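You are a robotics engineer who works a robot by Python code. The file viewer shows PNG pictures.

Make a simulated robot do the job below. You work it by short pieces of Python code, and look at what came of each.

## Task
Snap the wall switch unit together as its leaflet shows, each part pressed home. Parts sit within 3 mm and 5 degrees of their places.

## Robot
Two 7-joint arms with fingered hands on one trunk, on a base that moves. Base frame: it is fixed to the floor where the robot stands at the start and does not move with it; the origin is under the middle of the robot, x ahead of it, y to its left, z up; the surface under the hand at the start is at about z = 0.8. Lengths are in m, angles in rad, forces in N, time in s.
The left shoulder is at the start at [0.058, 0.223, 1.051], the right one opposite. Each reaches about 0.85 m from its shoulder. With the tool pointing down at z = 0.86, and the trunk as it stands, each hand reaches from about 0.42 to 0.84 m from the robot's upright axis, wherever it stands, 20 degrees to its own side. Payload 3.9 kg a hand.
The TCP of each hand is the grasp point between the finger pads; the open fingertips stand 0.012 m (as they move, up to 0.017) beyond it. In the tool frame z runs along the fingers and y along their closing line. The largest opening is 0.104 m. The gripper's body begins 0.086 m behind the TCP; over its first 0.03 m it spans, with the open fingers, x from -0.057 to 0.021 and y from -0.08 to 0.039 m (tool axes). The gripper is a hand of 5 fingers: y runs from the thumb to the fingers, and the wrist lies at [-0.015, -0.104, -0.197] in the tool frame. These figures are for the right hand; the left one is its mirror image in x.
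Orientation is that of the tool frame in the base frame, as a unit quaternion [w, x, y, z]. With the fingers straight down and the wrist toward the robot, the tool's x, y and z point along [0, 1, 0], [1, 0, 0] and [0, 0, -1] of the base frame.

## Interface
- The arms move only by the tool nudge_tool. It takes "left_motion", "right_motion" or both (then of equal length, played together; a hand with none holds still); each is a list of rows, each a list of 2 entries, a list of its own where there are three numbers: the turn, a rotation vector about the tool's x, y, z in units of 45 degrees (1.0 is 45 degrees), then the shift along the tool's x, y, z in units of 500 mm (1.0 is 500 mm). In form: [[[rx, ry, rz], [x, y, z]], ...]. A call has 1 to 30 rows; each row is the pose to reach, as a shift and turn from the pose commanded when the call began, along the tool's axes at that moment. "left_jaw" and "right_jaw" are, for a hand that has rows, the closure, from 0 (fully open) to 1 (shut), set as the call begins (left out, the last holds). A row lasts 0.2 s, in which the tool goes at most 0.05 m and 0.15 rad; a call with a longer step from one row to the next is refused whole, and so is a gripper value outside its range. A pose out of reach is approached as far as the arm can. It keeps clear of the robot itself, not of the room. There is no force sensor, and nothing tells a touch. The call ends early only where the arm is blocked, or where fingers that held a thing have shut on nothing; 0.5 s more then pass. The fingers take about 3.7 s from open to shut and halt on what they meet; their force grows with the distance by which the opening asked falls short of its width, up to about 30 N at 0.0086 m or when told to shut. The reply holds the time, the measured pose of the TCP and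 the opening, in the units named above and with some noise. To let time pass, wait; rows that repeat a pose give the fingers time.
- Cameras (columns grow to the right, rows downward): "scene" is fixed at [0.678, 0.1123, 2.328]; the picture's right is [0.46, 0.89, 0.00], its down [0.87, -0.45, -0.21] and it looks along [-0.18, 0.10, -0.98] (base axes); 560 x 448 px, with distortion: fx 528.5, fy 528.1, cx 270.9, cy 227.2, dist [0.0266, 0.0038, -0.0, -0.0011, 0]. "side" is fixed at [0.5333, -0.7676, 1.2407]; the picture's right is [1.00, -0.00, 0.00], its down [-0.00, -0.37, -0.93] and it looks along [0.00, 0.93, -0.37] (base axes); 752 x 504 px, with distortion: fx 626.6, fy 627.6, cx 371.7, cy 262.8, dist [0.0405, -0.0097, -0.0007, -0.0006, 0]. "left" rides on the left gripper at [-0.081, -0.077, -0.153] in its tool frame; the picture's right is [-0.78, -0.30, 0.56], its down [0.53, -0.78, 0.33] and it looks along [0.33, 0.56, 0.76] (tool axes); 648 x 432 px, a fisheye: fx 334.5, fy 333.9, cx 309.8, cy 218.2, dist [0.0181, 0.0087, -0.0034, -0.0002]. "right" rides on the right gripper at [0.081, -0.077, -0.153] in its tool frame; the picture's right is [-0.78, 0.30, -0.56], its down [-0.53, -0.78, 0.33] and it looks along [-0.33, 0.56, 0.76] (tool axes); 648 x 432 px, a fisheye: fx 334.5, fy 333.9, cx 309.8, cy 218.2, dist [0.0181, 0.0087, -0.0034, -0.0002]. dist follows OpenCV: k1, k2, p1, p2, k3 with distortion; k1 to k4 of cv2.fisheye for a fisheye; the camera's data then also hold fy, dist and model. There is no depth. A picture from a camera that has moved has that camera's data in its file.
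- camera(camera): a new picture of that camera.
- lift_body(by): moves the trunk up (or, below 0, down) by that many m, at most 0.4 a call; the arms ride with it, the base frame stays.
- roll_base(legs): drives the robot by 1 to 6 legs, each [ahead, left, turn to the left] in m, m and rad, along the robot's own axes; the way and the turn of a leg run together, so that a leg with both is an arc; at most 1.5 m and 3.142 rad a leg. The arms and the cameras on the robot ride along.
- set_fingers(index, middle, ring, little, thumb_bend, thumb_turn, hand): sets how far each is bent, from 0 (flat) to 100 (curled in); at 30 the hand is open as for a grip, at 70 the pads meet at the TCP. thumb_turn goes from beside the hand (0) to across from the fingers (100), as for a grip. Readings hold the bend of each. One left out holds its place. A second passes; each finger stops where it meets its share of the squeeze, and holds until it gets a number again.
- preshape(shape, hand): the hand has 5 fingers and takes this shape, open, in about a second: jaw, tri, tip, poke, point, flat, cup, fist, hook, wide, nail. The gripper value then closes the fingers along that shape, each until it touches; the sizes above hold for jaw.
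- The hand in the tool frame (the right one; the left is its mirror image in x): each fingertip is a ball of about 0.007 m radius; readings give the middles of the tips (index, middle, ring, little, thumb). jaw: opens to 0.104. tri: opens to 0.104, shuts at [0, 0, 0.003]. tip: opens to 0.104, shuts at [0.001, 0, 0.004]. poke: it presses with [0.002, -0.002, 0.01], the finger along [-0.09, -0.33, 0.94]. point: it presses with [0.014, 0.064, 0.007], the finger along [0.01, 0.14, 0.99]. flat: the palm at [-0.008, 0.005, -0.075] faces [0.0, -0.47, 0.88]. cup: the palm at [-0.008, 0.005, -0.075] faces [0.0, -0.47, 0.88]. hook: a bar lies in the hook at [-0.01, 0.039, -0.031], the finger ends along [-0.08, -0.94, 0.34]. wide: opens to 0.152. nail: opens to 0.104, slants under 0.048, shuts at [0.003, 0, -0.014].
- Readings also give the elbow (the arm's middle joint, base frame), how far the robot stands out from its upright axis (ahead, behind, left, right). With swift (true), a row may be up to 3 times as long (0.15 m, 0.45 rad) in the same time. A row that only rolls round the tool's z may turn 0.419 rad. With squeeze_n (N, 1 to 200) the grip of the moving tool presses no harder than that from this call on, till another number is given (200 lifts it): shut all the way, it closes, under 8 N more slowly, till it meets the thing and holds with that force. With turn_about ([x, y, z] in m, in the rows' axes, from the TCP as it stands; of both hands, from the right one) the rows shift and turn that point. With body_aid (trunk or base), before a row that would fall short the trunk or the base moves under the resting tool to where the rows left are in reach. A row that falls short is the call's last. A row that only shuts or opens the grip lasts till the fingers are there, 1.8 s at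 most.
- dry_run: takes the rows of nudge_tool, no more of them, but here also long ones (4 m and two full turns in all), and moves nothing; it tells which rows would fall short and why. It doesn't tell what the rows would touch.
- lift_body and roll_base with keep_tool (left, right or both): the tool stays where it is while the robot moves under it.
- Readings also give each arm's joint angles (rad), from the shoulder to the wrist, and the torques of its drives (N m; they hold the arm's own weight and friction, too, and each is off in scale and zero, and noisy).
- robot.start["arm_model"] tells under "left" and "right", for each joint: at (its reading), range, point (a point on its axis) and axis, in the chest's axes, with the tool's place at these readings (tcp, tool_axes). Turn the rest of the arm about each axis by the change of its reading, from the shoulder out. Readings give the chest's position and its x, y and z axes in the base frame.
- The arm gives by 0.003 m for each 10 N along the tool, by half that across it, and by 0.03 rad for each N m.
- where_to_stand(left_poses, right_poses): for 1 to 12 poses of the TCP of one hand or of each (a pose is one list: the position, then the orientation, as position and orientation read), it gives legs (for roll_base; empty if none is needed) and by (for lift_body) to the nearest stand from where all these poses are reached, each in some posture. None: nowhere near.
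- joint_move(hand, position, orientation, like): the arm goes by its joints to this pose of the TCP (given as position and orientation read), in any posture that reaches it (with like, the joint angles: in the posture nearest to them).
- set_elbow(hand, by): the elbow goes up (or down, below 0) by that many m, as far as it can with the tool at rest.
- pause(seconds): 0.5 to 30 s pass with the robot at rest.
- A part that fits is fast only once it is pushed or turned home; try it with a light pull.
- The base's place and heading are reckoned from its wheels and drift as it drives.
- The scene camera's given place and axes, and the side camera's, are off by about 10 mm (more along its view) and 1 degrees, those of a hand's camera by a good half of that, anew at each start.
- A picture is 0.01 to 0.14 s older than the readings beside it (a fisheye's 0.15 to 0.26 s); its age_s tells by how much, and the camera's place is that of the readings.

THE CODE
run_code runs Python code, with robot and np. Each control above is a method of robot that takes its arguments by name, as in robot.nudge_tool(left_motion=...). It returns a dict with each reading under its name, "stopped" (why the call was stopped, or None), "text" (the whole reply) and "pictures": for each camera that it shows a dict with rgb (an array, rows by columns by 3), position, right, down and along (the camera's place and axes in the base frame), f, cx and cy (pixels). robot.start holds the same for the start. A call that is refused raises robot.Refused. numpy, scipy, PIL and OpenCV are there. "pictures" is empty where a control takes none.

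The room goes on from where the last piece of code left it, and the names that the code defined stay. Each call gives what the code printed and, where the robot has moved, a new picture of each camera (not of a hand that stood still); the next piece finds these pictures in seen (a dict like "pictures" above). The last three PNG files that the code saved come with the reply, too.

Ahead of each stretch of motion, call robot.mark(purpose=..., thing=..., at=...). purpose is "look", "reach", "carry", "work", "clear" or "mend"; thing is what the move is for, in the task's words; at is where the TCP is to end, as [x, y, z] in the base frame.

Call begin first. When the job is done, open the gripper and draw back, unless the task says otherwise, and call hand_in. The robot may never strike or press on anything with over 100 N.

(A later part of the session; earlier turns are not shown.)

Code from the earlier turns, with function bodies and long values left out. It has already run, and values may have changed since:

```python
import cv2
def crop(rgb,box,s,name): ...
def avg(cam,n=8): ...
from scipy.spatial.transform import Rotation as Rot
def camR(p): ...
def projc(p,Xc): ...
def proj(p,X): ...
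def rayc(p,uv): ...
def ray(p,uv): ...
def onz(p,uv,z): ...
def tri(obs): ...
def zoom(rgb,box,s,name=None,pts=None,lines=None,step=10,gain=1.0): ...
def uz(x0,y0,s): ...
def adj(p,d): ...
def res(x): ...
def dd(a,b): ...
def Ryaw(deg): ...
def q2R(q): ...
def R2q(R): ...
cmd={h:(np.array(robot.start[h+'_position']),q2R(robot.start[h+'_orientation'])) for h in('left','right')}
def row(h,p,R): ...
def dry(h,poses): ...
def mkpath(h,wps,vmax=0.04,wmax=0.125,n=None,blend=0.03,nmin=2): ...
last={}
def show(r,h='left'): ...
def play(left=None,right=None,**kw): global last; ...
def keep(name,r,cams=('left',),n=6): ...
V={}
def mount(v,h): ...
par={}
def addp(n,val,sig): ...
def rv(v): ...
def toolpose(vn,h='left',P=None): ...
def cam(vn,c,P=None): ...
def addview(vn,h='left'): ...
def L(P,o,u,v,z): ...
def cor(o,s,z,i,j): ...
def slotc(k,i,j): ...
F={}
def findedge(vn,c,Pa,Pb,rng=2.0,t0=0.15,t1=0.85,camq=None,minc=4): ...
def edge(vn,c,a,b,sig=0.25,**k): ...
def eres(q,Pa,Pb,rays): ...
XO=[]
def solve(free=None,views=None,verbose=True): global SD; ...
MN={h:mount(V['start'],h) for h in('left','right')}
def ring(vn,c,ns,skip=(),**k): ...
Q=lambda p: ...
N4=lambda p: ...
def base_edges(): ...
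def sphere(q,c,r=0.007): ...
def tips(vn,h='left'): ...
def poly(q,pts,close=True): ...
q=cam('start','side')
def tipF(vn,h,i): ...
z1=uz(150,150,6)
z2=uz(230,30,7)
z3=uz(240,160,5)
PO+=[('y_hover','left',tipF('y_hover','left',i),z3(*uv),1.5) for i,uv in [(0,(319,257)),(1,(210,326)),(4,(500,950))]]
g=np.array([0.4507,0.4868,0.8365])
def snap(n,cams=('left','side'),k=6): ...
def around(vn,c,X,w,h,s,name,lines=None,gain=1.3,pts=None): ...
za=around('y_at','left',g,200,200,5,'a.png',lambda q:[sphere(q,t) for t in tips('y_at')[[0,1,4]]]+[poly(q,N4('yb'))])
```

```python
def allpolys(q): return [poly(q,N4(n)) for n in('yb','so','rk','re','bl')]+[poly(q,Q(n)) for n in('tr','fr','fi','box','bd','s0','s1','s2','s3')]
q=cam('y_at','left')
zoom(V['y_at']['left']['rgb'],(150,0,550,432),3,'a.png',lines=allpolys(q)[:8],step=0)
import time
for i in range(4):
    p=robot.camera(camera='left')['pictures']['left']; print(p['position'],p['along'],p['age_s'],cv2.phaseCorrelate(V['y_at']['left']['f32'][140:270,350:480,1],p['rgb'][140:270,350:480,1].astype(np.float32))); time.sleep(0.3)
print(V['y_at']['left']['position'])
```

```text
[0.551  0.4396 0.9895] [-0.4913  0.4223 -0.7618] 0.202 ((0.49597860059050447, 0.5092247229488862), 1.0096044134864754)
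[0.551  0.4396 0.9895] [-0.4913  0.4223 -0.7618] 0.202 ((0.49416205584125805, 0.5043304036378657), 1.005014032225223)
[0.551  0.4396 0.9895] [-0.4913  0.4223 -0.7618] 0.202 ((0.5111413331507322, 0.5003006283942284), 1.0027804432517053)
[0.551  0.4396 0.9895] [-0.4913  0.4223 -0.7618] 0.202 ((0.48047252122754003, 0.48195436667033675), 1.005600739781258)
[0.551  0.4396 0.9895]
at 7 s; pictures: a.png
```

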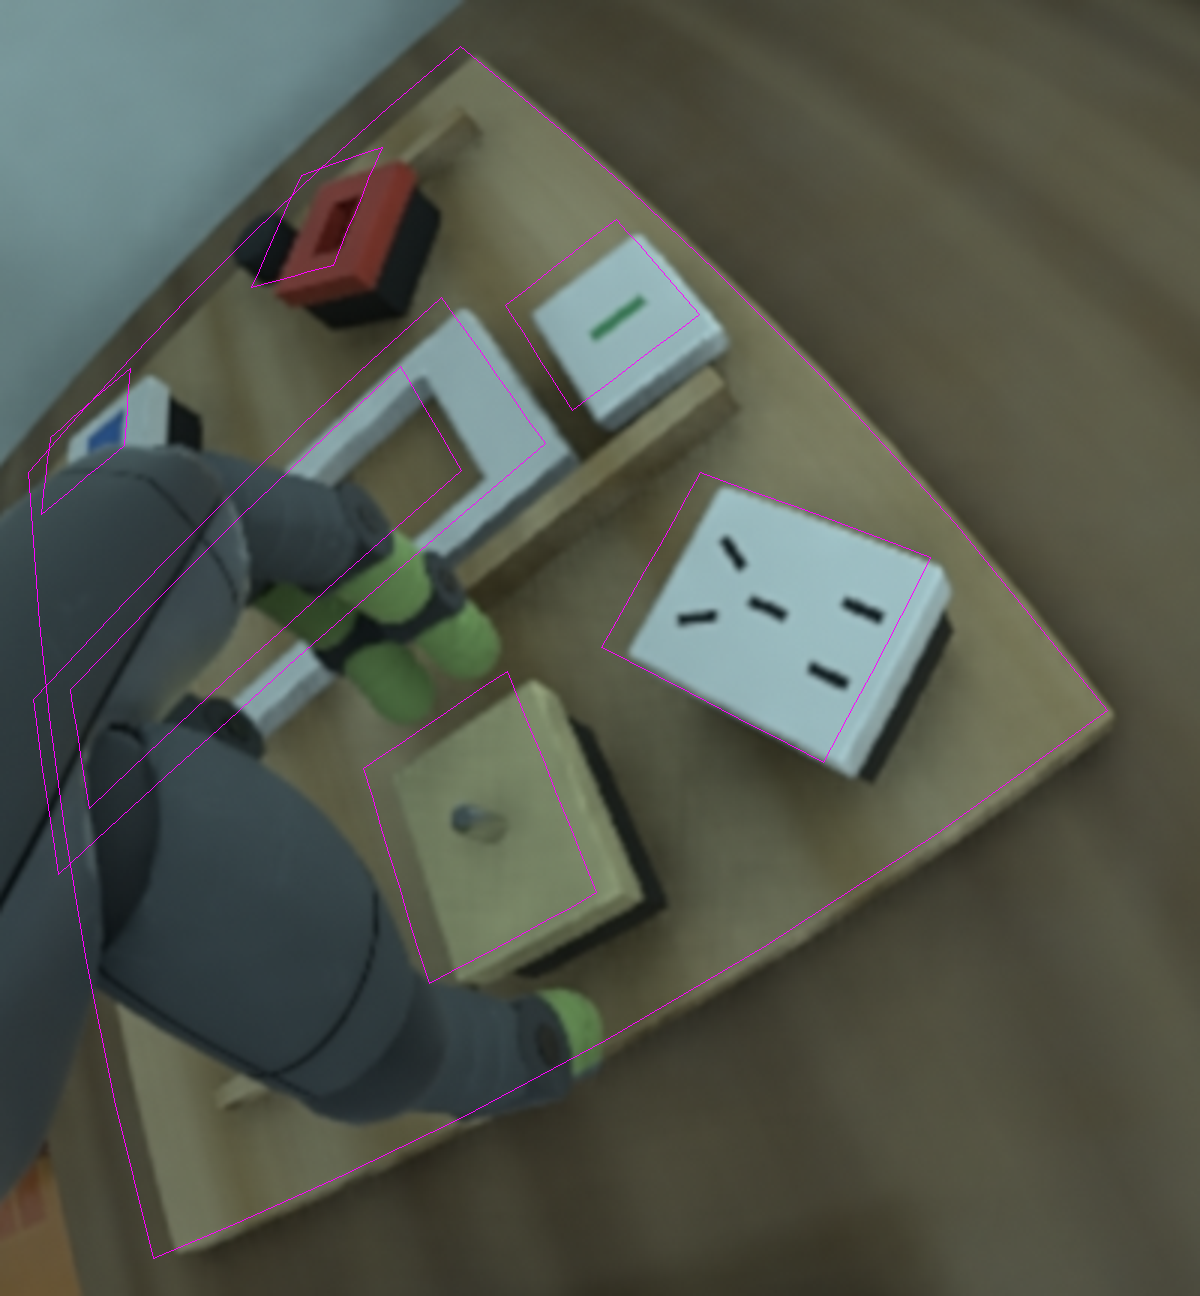

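```python
def rest(s=0.5):
    global last
    last=robot.pause(seconds=s); show(last)
rest(); snap('y_at')
q=cam('y_at','left')
zoom(V['y_at']['left']['rgb'],(150,0,550,432),3,'a.png',lines=allpolys(q)[:8],step=0)
zb=around('y_at','side',g,90,70,10,'b.png',lambda q:[sphere(q,t) for t in tips('y_at')[[0,1,4]]])
```

```text
t 7.6 stopped None pos [0.4503 0.4874 0.8383] err mm [-0.4  0.6  1.8] rot err deg [0.  0.  0.1] w 0.066
 tips [[-0.0085, 0.04, 0.0042], [0.0091, 0.039, 0.0043], [0.0242, -0.0074, -0.0549], [0.0361, -0.0077, -0.0617], [0.0012, -0.0415, 0.0037]] bend [45.0, 45.0, 95.0, 96.0, 45.0, 100.0]
 q [2.149, 1.143, -2.149, 1.73, 1.278, -1.834, 2.407] tau [11.25, -4.93, 6.72, -2.23, -0.58, -0.35, -0.05] elbow [0.1993, 0.5161, 1.1023] base [0.0003, 0.0012, 0.002] chest [0.0195, 0.001, 1.0573]
y_at settled [0.4494 0.4884 0.8392] err [-1.3  1.6  2.7] [ 0.01 -0.19  0.08]
b.png zoom 291 177 10
at 8 s; pictures: scene, side, a.png, b.png
```

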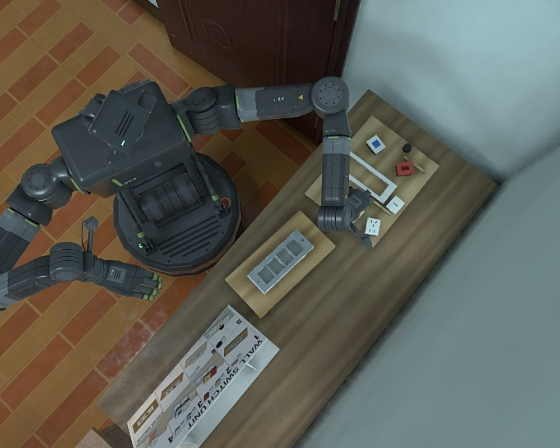

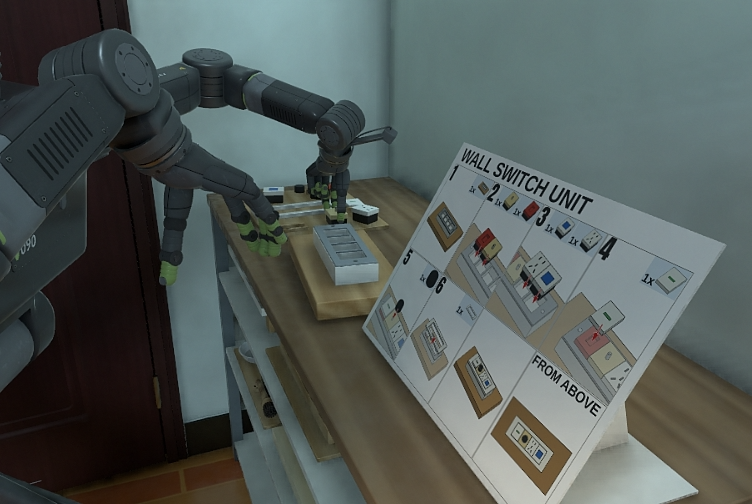

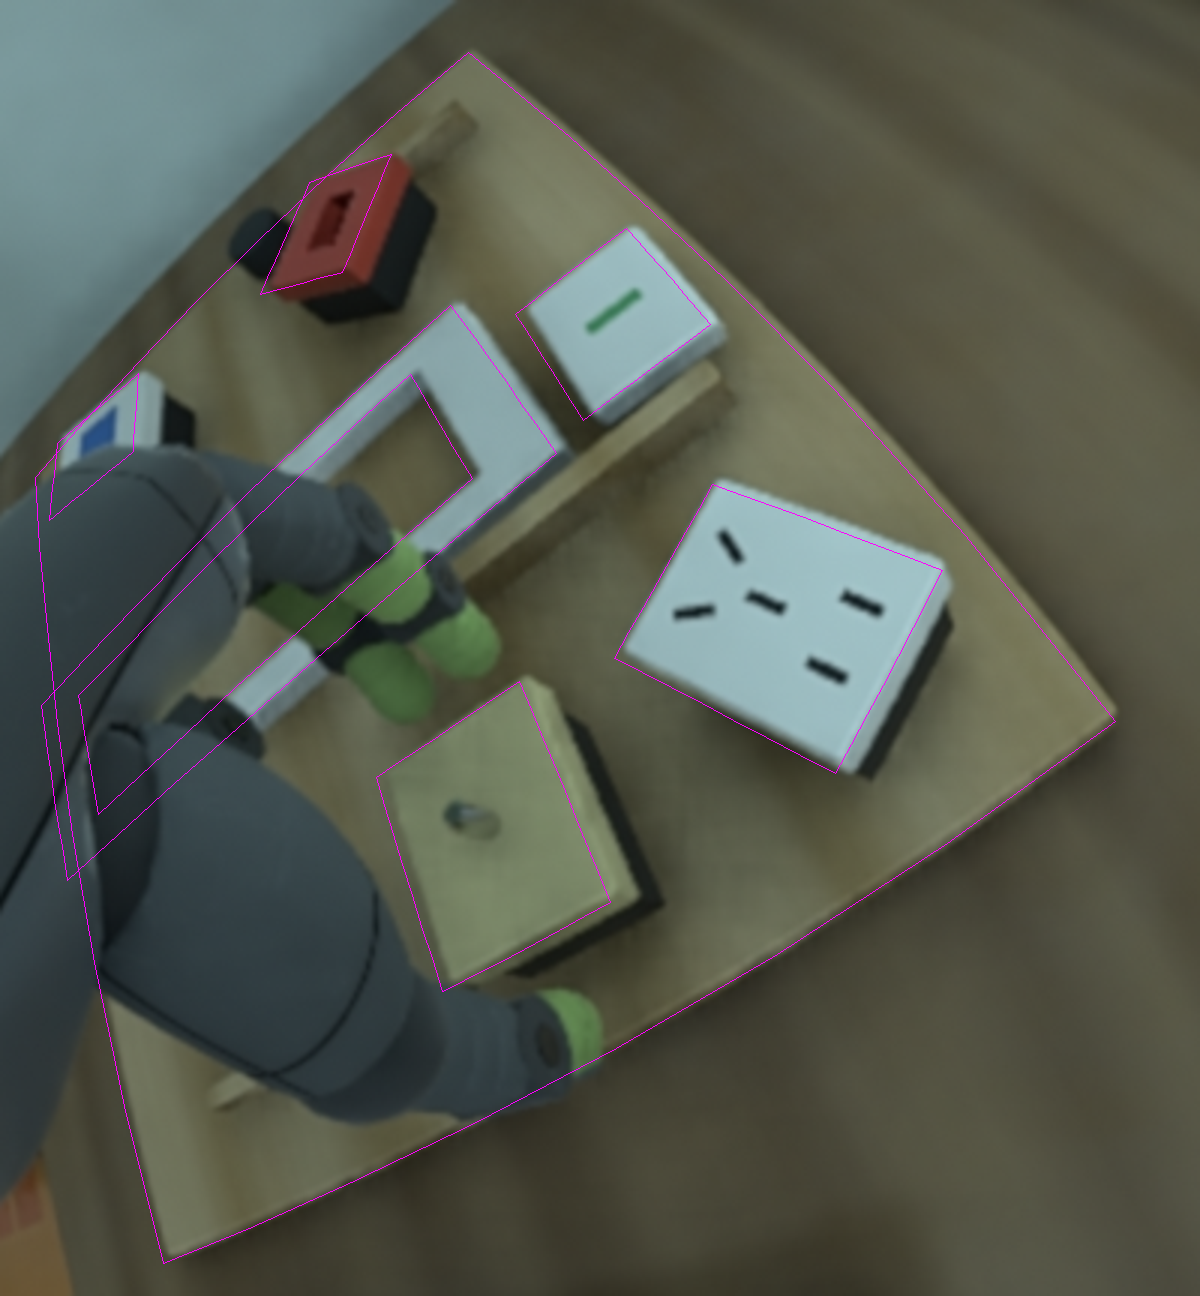

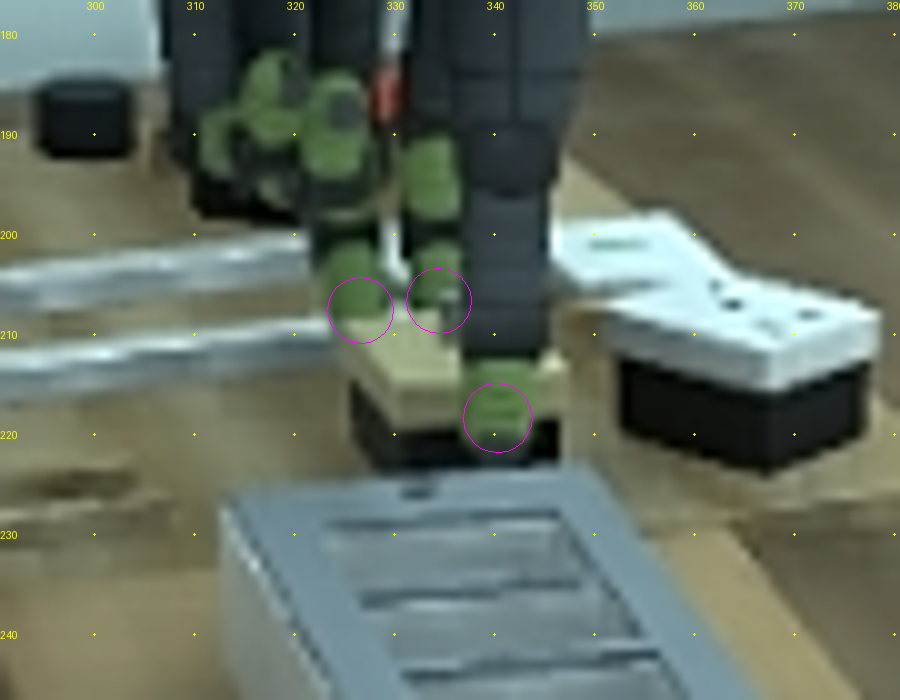

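```python
def addview(vn,h='left'): addp('v_'+vn+h,np.zeros(6),[.002]*3+[.0008]*3)
for k in V: addview(k)
def yat(rng):
    vn='y_at'
    ring(vn,'left',N4('so'),skip=(2,),rng=rng); ring(vn,'left',N4('yb'),skip=(1,2),rng=rng,minc=3); ring(vn,'left',N4('rk'),skip=(1,2),rng=rng); ring(vn,'left',N4('re'),skip=(2,3),rng=rng)
    edge(vn,'left','trFL','trFR',rng=rng); edge(vn,'left','frFL','frNL',t0=.05,t1=.45,rng=rng); edge(vn,'left','fiFR','fiFL',rng=rng); edge(vn,'left','trNR','trNL',t0=0.03,t1=.2,rng=rng); edge(vn,'left','trFL','trNL',t0=0.03,t1=.35,rng=rng)
yat(4); solve(free=['v_y_atleft'],views=['y_at'],verbose=False); yat(1.5)
PO+=[('y_at','left',tipF('y_at','left',i),za(*uv),1.5) for i,uv in [(0,(482,207)),(1,(372,279)),(4,(640,850))]]
PO+=[('y_at','side',tipF('y_at','left',4),zb(500,426),0.9)]
solve()
for k in par:
    if k.startswith('v_'): print(k,par[k])
def intool(vn,X):
    p,R=toolpose(vn); return R.T@(X-p)
print('yellow top in tool',intool('y_at',L(par,'yellow',0,0,par['z_mod'])))
q=cam('y_at','left')
def boxl(q,o,s,z): return poly(q,[L(par,o,i*s[0]/2,j*s[1]/2,z) for i,j in[(-1,-1),(-1,1),(1,1),(1,-1)]])
zm=par['z_mod'][0]
zoom(V['y_at']['left']['rgb'],(265,210,385,335),9,'a.png',lines=[boxl(q,'yellow',par['s_mod'],zm),boxl(q,'yellow',par['s_mod'],zm-.009),boxl(q,'yellow',[.043,.033],zm-.03)],gain=1.5)
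zoom(V['y_at']['left']['rgb'],(215,35,410,180),7,'b.png',lines=[boxl(q,'red',par['s_mod'],zm),boxl(q,'red',par['s_mod'],zm-.009),boxl(q,'red',[.043,.033],zm-.03),boxl(q,'rocker',par['s_rocker'],par['z_rocker']),boxl(q,'rocker',par['s_rocker'],par['z_rocker']-.007)],gain=1.5)
```

```text
cost 91.2
cost 379.4
c_scene [ 0.0116 -0.0043  0.013  -0.0027 -0.0091  0.0073] +- [0.004  0.0041 0.0021 0.0062 0.0059 0.0043]
c_side [-0.0101 -0.0024 -0.0038 -0.0083  0.003  -0.0003] +- [0.0013 0.0014 0.0024 0.0016 0.0026 0.0016]
c_left [-0.0013  0.0015  0.0055  0.0022 -0.0011  0.0023] +- [0.0019 0.002  0.0019 0.0006 0.0006 0.0007]
c_right [-0.0022  0.0019  0.0018 -0.0022  0.0022  0.002 ] +- [0.0037 0.0042 0.0029 0.0018 0.0015 0.0015]
box [ 0.4771  0.227  15.2236] +- [0.0005 0.0007 0.1188]
s_box [0.068  0.1907] +- [0.0003 0.0006]
z_box [0.8667] +- [0.0007]
s_board [0.1486 0.2984] +- [0.0005 0.0008]
z_board [0.8322] +- [0.0008]
s_slot [0.044  0.0342] +- [0.0002 0.0002]
pitch [0.0379] +- [0.0001]
screw [0.0858] +- [0.0004]
tray [ 0.3814  0.5928 21.8845] +- [0.0008 0.0008 0.1267]
s_tray [0.2585 0.3288] +- [0.0008 0.001 ]
z_tray [0.809] +- [0.0009]
s_mod [0.0471 0.0371] +- [0.0002 0.0002]
z_mod [0.8388] +- [0.0008]
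socket [  0.5104   0.5129 -40.4558] +- [0.0006 0.0006 0.2572]
yellow0 [  0.4099   0.4877 106.6899] +- [0.0006 0.0006 0.5494]
yellow [  0.4508   0.4869 108.4614] +- [0.0006 0.0006 0.3278]
red [ 0.4023  0.6857 68.8151] +- [0.0008 0.0009 0.5018]
blue [0.2963 0.6493 8.314 ] +- [0.0009 0.001  1.2068]
rocker [  0.4831   0.6086 109.4116] +- [0.0007 0.0008 0.3915]
s_rocker [0.045  0.0359] +- [0.0003 0.0004]
z_rocker [0.8234] +- [0.001]
frame [  0.3597   0.5746 113.1341] +- [0.0007 0.0008 0.1771]
s_frame [0.0716 0.1937] +- [0.0004 0.0008]
s_fin [0.0481 0.1523] +- [0.0005 0.0007]
z_frame [0.8181] +- [0.001]
knob [ 0.3477  0.7319 -0.    ] +- [0.0011 0.0017 1.    ]
z_knob [0.8247] +- [0.0016]
v_startleft [ 0.0003  0.      0.0013 -0.      0.0005  0.0003]
v_startright [ 0.     -0.      0.0001 -0.0004 -0.0001 -0.0001]
v_y_hoverleft [-0.0009 -0.0012 -0.0003  0.0006  0.0004 -0.0009]
v_y_hoverright [ 0.0001 -0.      0.0003  0.0004  0.0001  0.0001]
v_y_atleft [ 0.0006  0.0014 -0.0011 -0.0006 -0.0009  0.0002]
yellow top in tool [-0.0017 -0.0012  0.0006]
at 8 s; pictures: a.png, b.png
```

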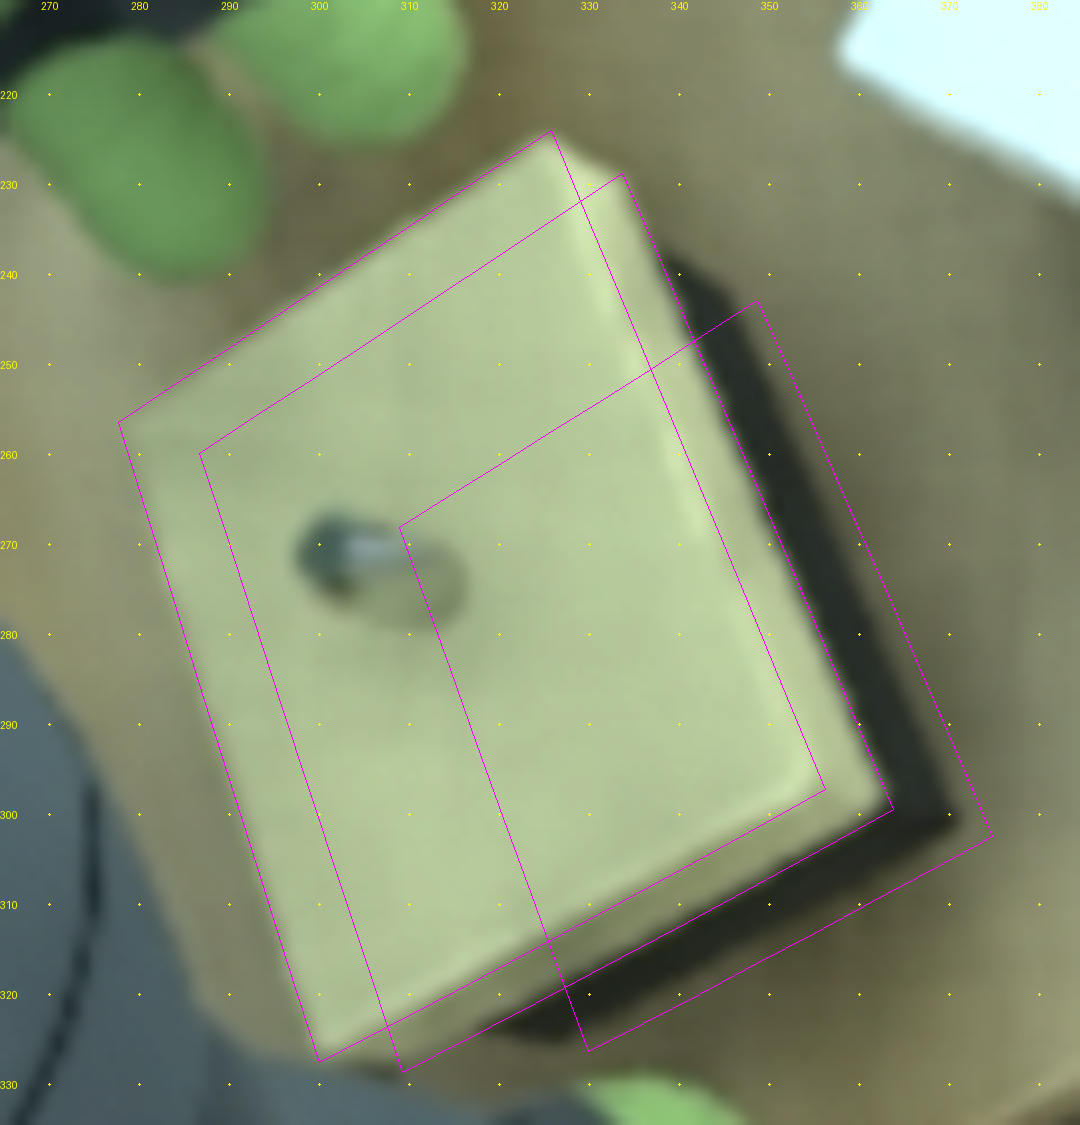

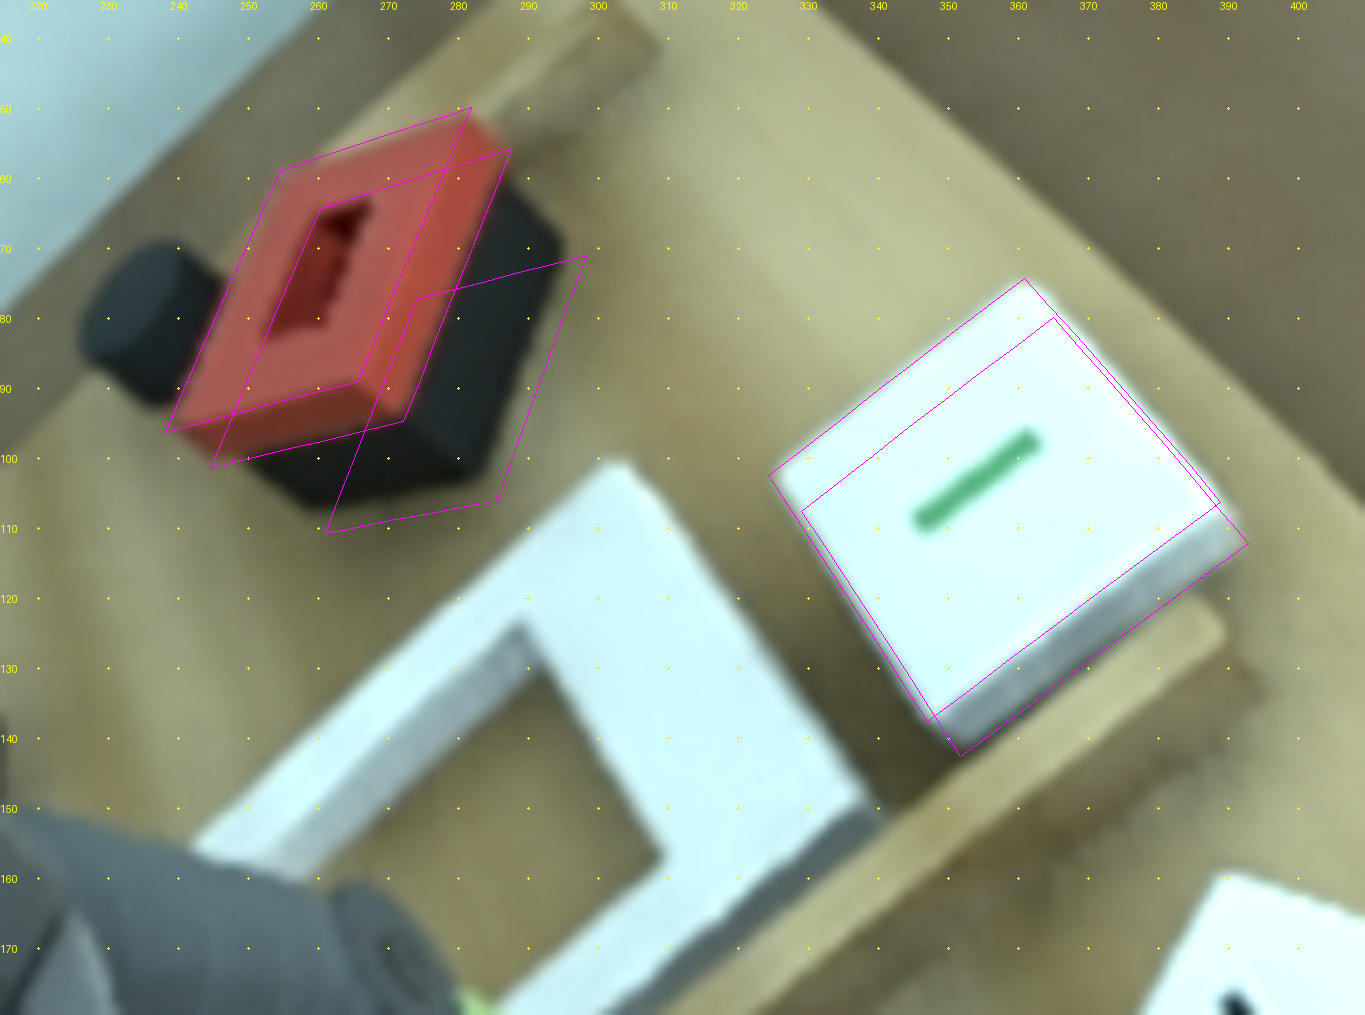

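```python
r=play([cmd['left']],left_jaw=1.0,squeeze_n=15)
snap('y_grip')
q=cam('y_grip','left')
zoom(V['y_grip']['left']['rgb'],(250,200,400,350),7,'a.png',lines=[sphere(q,t) for t in tips('y_grip')[[0,1,4]]]+[poly(q,N4('yb'))],gain=1.5)
```

```text
t 9.6 stopped None pos [0.4503 0.4874 0.8382] err mm [-0.4  0.6  1.7] rot err deg [0.  0.  0.1] w 0.0403
 tips [[-0.0095, 0.0262, 0.004], [0.0079, 0.0249, 0.0038], [0.0251, -0.0062, -0.0609], [0.0362, -0.0079, -0.0675], [0.0005, -0.0311, 0.0032]] bend [56.0, 56.0, 99.0, 100.0, 55.0, 100.0]
 q [2.147, 1.143, -2.149, 1.73, 1.278, -1.834, 2.407] tau [11.75, -4.39, 6.74, -1.87, -0.58, -0.43, -0.02] elbow [0.2024, 0.5136, 1.1013] base [0.0003, 0.0012, 0.002] chest [0.0195, 0.001, 1.0573]
y_grip settled [0.4494 0.4884 0.839 ] err [-1.3  1.6  2.5] [-0.01 -0.18  0.1 ]
at 10 s; pictures: scene, left, side, a.png
```

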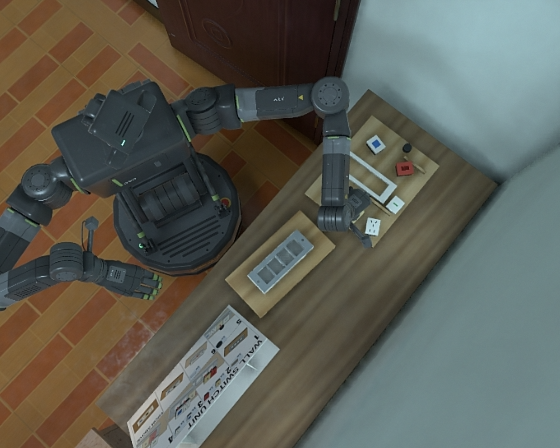

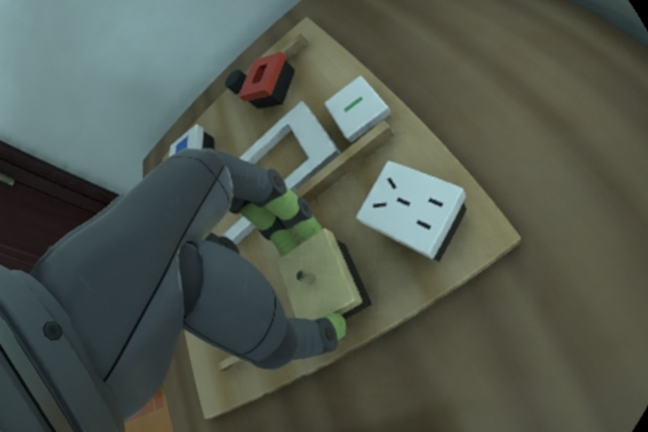

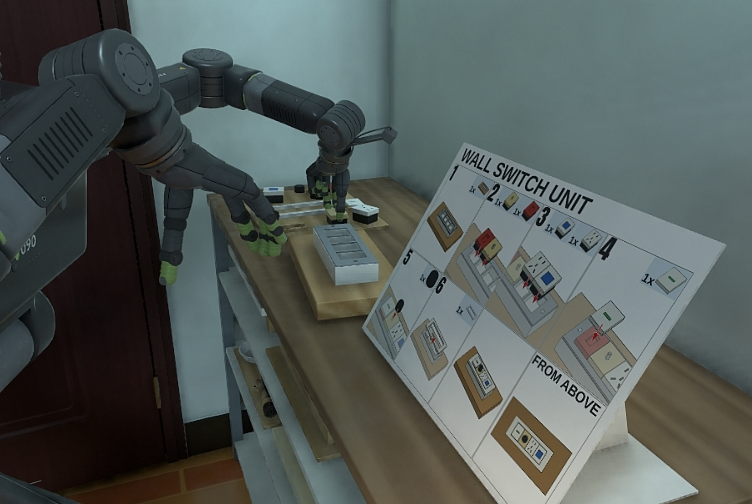

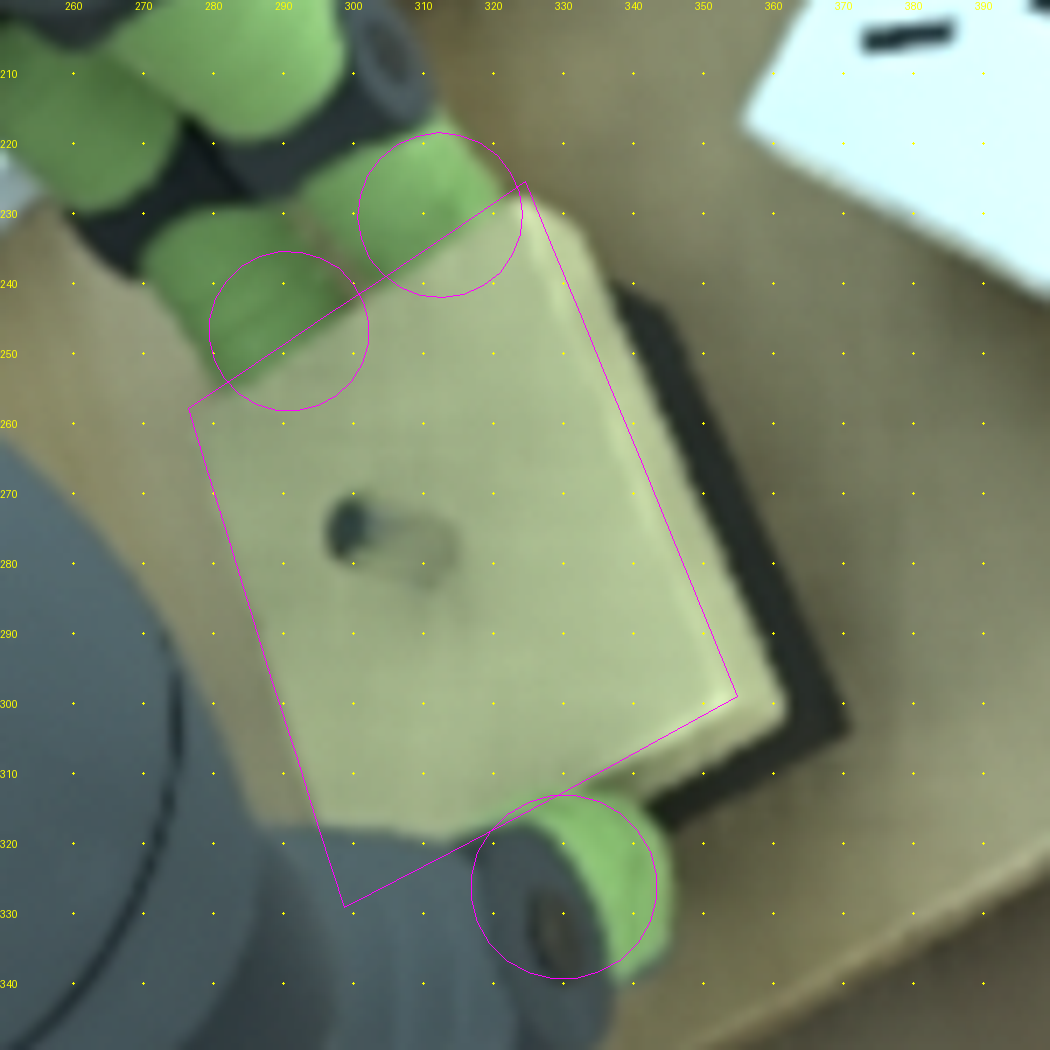

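```python
def slot(k,z): return L(par,'box',0,(1.5-k)*par['pitch'][0],z)
yb=par['box'][2]
tgt=slot(1,0.908)-Ryaw(yb)@np.array([-0.0015,-0.0027,0])
robot.mark(purpose='carry',thing='yellow dimmer module',at=[float(tgt[0]),float(tgt[1]),0.879])
p0=cmd['left'][0]
pl=mkpath('left',[(p0+[0,0,0.05],108.4),(p0*0.75+tgt*0.25+[0,0,0.085],88),(tgt+[-0.002,0.02,0.025],yb+3),(tgt,yb)],vmax=0.03,blend=0.025)
print(len(pl)); print(np.array([p for p,R in pl]))
r=play(pl); rest(); snap('y_slot',('left','side','right'))
q=cam('y_slot','left')
zoom(V['y_slot']['left']['rgb'],(230,110,560,400),4,'a.png',lines=allpolys(q)[8:],gain=1.4)
```

```text
18
[[0.4507 0.4868 0.8461]
 [0.4507 0.4867 0.8652]
 [0.4514 0.4794 0.89  ]
 [0.4532 0.4614 0.9089]
 [0.4552 0.4413 0.9266]
 [0.457  0.4229 0.9374]
 [0.4586 0.4068 0.9386]
 [0.4601 0.3911 0.9379]
 [0.4617 0.3754 0.9373]
 [0.4632 0.3597 0.9367]
 [0.4648 0.344  0.9361]
 [0.4663 0.3283 0.9354]
 [0.4678 0.3126 0.9348]
 [0.4694 0.2969 0.9342]
 [0.4709 0.2813 0.9336]
 [0.4725 0.2649 0.9269]
 [0.4737 0.2534 0.9154]
 [0.4743 0.2474 0.908 ]]
t 14.3 stopped None pos [0.4734 0.2498 0.9089] err mm [-0.9  2.4  0.9] rot err deg [-0.41  0.03  0.11] w 0.0399
 tips [[-0.0095, 0.0262, 0.004], [0.0079, 0.0249, 0.0038], [0.0248, -0.005, -0.0648], [0.0372, -0.0056, -0.0714], [-0.0013, -0.0311, 0.0036]] bend [55.0, 56.0, 100.0, 100.0, 55.0, 100.0]
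 q [2.271, 1.045, -1.983, 2.232, 1.155, -1.37, 1.489] tau [10.91, -3.32, 6.82, -2.68, -0.84, 0.31, -0.05] elbow [0.2163, 0.4975, 1.136] base [0.0003, 0.0012, 0.002] chest [0.0192, -0.0, 1.0571]
t 14.8 stopped None pos [0.4735 0.2499 0.9088] err mm [-0.8  2.5  0.8] rot err deg [-0.25  0.05  0.11] w 0.0399
 tips [[-0.0095, 0.0262, 0.004], [0.0079, 0.0249, 0.0038], [0.0248, -0.005, -0.0648], [0.0372, -0.0056, -0.0714], [-0.0013, -0.0311, 0.0036]] bend [55.0, 56.0, 100.0, 100.0, 55.0, 100.0]
 q [2.271, 1.045, -1.983, 2.232, 1.155, -1.37, 1.487] tau [11.15, -3.68, 6.85, -2.5, -0.81, 0.23, -0.02] elbow [0.2163, 0.4975, 1.136] base [0.0003, 0.0012, 0.002] chest [0.0192, -0.0, 1.0571]
y_slot settled [0.473  0.2488 0.9087] err [-1.3  1.4  0.7] [-0.22 -0.06  0.01]
at 15 s; pictures: scene, left, side, a.png
```

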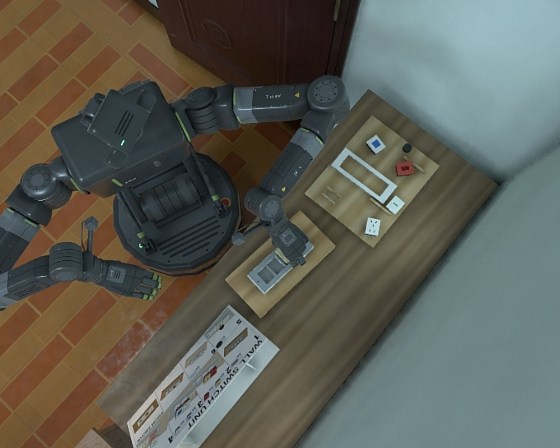

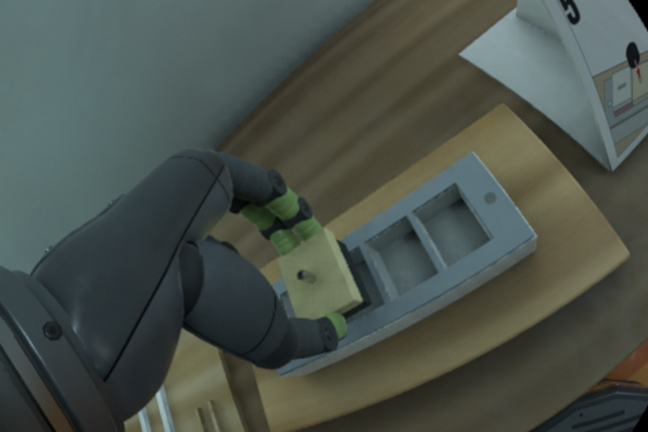

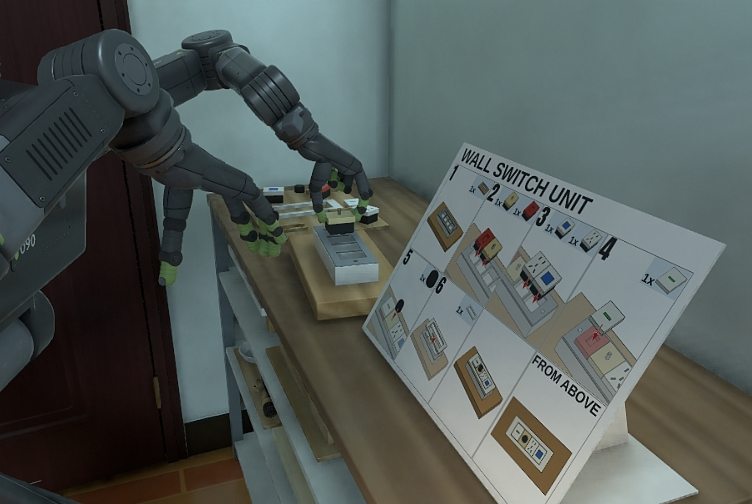

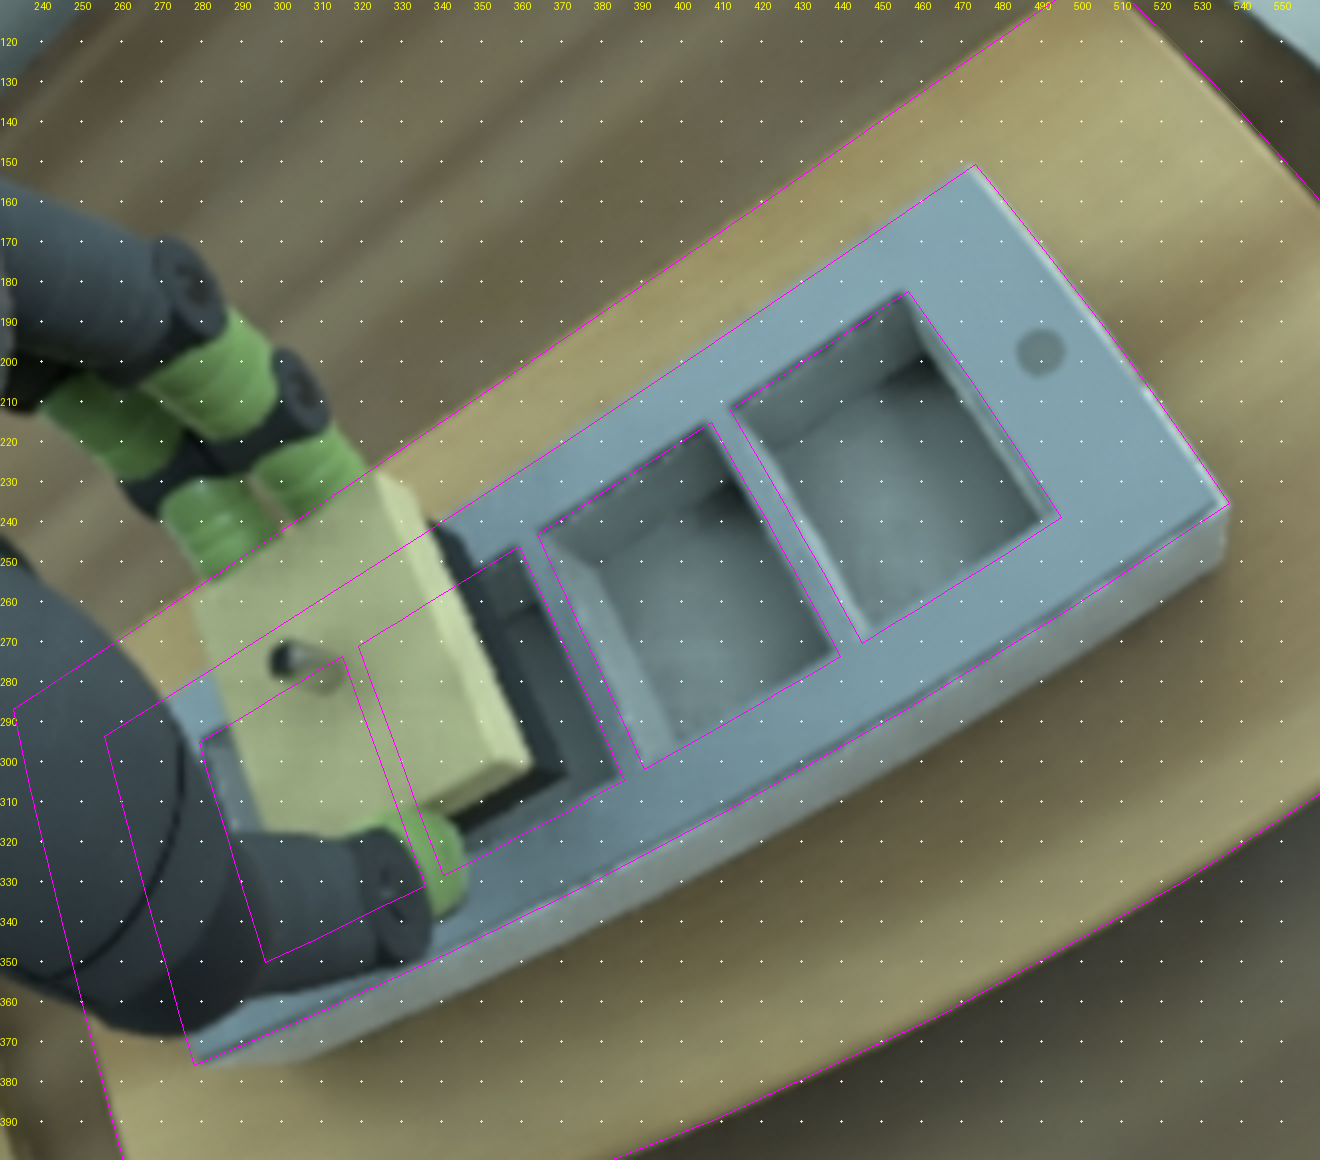

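```python
addp('t_fl',0.009,.002); addp('s_body',[0.042,0.032],.003); addp('h_mod',0.029,.002)
SG={'p':1,'m':-1}
def modlocal(P,lv,i,j):
    s=P['s_mod'] if lv in 'tf' else P['s_body']; z={'t':0,'f':-P['t_fl'][0],'g':-P['t_fl'][0],'b':-P['h_mod'][0]}[lv]
    return np.array([i*s[0]/2,j*s[1]/2,z])
def R6(x): return rv([0,0,np.radians(x[3])])@rv(np.radians([x[4],x[5],0]))
def defmod(o,six,zname='z_mod',loc=modlocal,lvs='tfgb'):
    for lv in lvs:
        for a in 'pm':
            for b in 'pm':
                if six: F[f'{o}:{lv}{a}{b}']=(lambda lv,i,j:lambda P:P[o][:3]+R6(P[o])@loc(P,lv,i,j))(lv,SG[a],SG[b])
                else: F[f'{o}:{lv}{a}{b}']=(lambda lv,i,j:lambda P:L(P,o,*loc(P,lv,i,j)[:2],P[zname][0]+loc(P,lv,i,j)[2]))(lv,SG[a],SG[b])
for o in('yellow','red','socket','blue'): defmod(o,False)
def E(vn,c,o,spec,**k):
    for s in spec.split():
        x=s.split(','); a,b=x[0].split('-'); kk=dict(k)
        if len(x)>1: kk.update(t0=float(x[1]),t1=float(x[2]))
        edge(vn,c,f'{o}:{a}',f'{o}:{b}',**kk)
def mpoly(q,o,lvs='tfb'): return [poly(q,[f'{o}:{lv}{x}' for x in('pp','pm','mm','mp')]) for lv in lvs]
XO.append(lambda P:(P['z_mod'][0]-P['h_mod'][0]-P['z_tray'][0])/0.0003)
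def dims(rng):
    E('y_at','left','yellow','fpm-fmm fmm-fmp,.1,.7 bpm-bmm bmm-bmp',rng=rng)
    E('y_at','left','red','fpm-fmm fmm-fmp,.1,.7 bpm-bmm bmm-bmp gpm-bpm,.4,.9 gmp-bmp,.4,.9',rng=rng)
    E('y_at','left','socket','fpm-fpp,.1,.8 bpm-bpp',rng=rng)
    E('start','side','socket','gmm-bmm,.2,.8 gpp-bpp,.2,.8 bmm-bpm bpm-bpp fmm-fpm fpm-fpp',rng=min(rng,2))
    E('start','side','blue','gmp-bmp,.3,.8 gpm-bpm,.2,.8 bmm-bpm fmm-fpm',rng=min(rng,2))
def boxedges(vn,slots,rng=2):
    for k in slots: ring(vn,'left',Q('s%d'%k),skip=(0,),rng=rng)
    edge(vn,'left','boxFR','boxFL',t0=.03,t1=.4,rng=rng); edge(vn,'left','boxFR','boxNR',rng=rng); edge(vn,'left','bdFR','bdNR',rng=rng); edge(vn,'left','bdFR','bdFL',t0=.03,t1=.4,rng=rng)
dims(3.5); boxedges('y_slot',[2,3]); PO.append(('y_slot','left','scR',uz(230,110,4)(1041,352),0.4))
solve(verbose=False); dims(1.5); boxedges('y_slot',[2,3],1.5); solve()
def held(vn,o,off,yaw=None,loc=modlocal,lvs='tfgb',sz=0.001):
    p,R=toolpose(vn); x=p+R@np.array(off); addp(o,[*x,np.degrees(np.arctan2(R[1,1],R[0,1])) if yaw is None else yaw,0,0],[.005,.005,sz,5,3,3]); defmod(o,True,loc=loc,lvs=lvs)
def heldedges(vn,o,rng):
    E(vn,'left',o,'tpp-tpm tpp-tmp,.1,.7 fpm-fmm,.15,.9 fmm-fmp,.05,.35 bpm-bmm bmm-bmp,.05,.45 gpm-bpm,.55,.95',rng=rng,minc=2.5)
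    E(vn,'side',o,'fmm-fpm bmm-bpm gpm-bpm,.2,.8 gmp-bmp,.4,.9',rng=min(rng,2))
held('y_slot','yh',[-0.0015,-0.0027,0.0003])
for rng in(3,1.5): heldedges('y_slot','yh',rng); solve(free=['yh'],views=['y_slot'])
def rel(o,k,depth=None):
    x=par[o]; d=par['h_mod'][0] if depth is None else depth; b=x[:3]+R6(x)@[0,0,-d]; Rb=rv([0,0,np.radians(par['box'][2])]); s=slot(k,par['z_box'])
    print('top rel',(Rb.T@(x[:3]-s)*1000).round(1),'bottom rel',(Rb.T@(b-s)*1000).round(1),'yaw',round(x[3]-par['box'][2],2),'tilt',x[4:].round(2)); return b-s
rel('yh',1)
za=around('y_slot','left',par['yh'][:3]-[0,0,.01],150,140,7,'a.png',lambda q:mpoly(q,'yh'),gain=1.6)
zb=around('y_slot','side',par['yh'][:3]-[0,0,.02],80,70,12,'b.png',lambda q:mpoly(q,'yh')+[poly(q,Q('s1'))])
```

```text
cost 477.7
cost 476.6
c_scene [ 0.0099 -0.0045  0.0121 -0.0041 -0.0081  0.0113] +- [0.0039 0.004  0.0021 0.0061 0.0059 0.0041]
c_side [-0.01   -0.0015 -0.0063 -0.0092  0.0053 -0.0008] +- [0.0012 0.0014 0.0016 0.0016 0.0024 0.0015]
c_left [-0.001   0.0011  0.005   0.0018 -0.0016  0.0016] +- [0.0018 0.0017 0.0018 0.0005 0.0005 0.0007]
c_right [-0.0022 -0.0002  0.0007 -0.0029  0.0031  0.0012] +- [0.0035 0.0041 0.0028 0.0017 0.0014 0.0013]
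box [ 0.4772  0.2269 15.2731] +- [0.0005 0.0006 0.1132]
s_box [0.0677 0.1913] +- [0.0003 0.0005]
z_box [0.8673] +- [0.0006]
s_board [0.1486 0.2983] +- [0.0005 0.0007]
z_board [0.8325] +- [0.0007]
s_slot [0.044  0.0342] +- [0.0001 0.0002]
pitch [0.038] +- [0.0001]
screw [0.0857] +- [0.0003]
tray [ 0.382   0.5927 21.8945] +- [0.0007 0.0007 0.1242]
s_tray [0.2583 0.3285] +- [0.0007 0.0009]
z_tray [0.8099] +- [0.0008]
s_mod [0.0473 0.0374] +- [0.0002 0.0001]
z_mod [0.838] +- [0.0008]
socket [  0.5108   0.5134 -40.4071] +- [0.0006 0.0006 0.2406]
yellow0 [  0.41     0.4881 106.7369] +- [0.0006 0.0006 0.5459]
yellow [  0.4506   0.4871 108.5064] +- [0.0006 0.0005 0.2663]
red [ 0.4017  0.6879 68.7355] +- [0.0008 0.0009 0.4399]
blue [ 0.2955  0.6501 10.1806] +- [0.0009 0.0009 0.8573]
rocker [  0.4833   0.6096 109.4529] +- [0.0007 0.0008 0.3925]
s_rocker [0.0452 0.036 ] +- [0.0003 0.0004]
z_rocker [0.8228] +- [0.0009]
frame [  0.3595   0.5754 113.1785] +- [0.0007 0.0008 0.174 ]
s_frame [0.0719 0.1942] +- [0.0004 0.0008]
s_fin [0.0484 0.1527] +- [0.0005 0.0007]
z_frame [0.8177] +- [0.001]
knob [0.3475 0.7328 0.    ] +- [0.0011 0.0017 1.    ]
z_knob [0.8247] +- [0.0016]
t_fl [0.0086] +- [0.0002]
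s_body [0.0424 0.0322] +- [0.0002 0.0003]
h_mod [0.0273] +- [0.0002]
cost 59.8
yh [ 0.47    0.2467  0.9085 16.3821 -1.1536 -0.0474] +- [0.0001 0.0002 0.0002 0.2936 0.3789 0.3511]
cost 51.5
yh [ 0.47    0.2467  0.9086 16.3293 -1.3124 -0.1118] +- [0.0001 0.0002 0.0002 0.2933 0.3774 0.3489]
top rel [-1.7  2.  41.3] bottom rel [-1.7  1.4 14. ] yaw 1.06 tilt [-1.31 -0.11]
a.png zoom 246 211 7
b.png zoom 299 191 12
at 15 s; pictures: a.png, b.png
```

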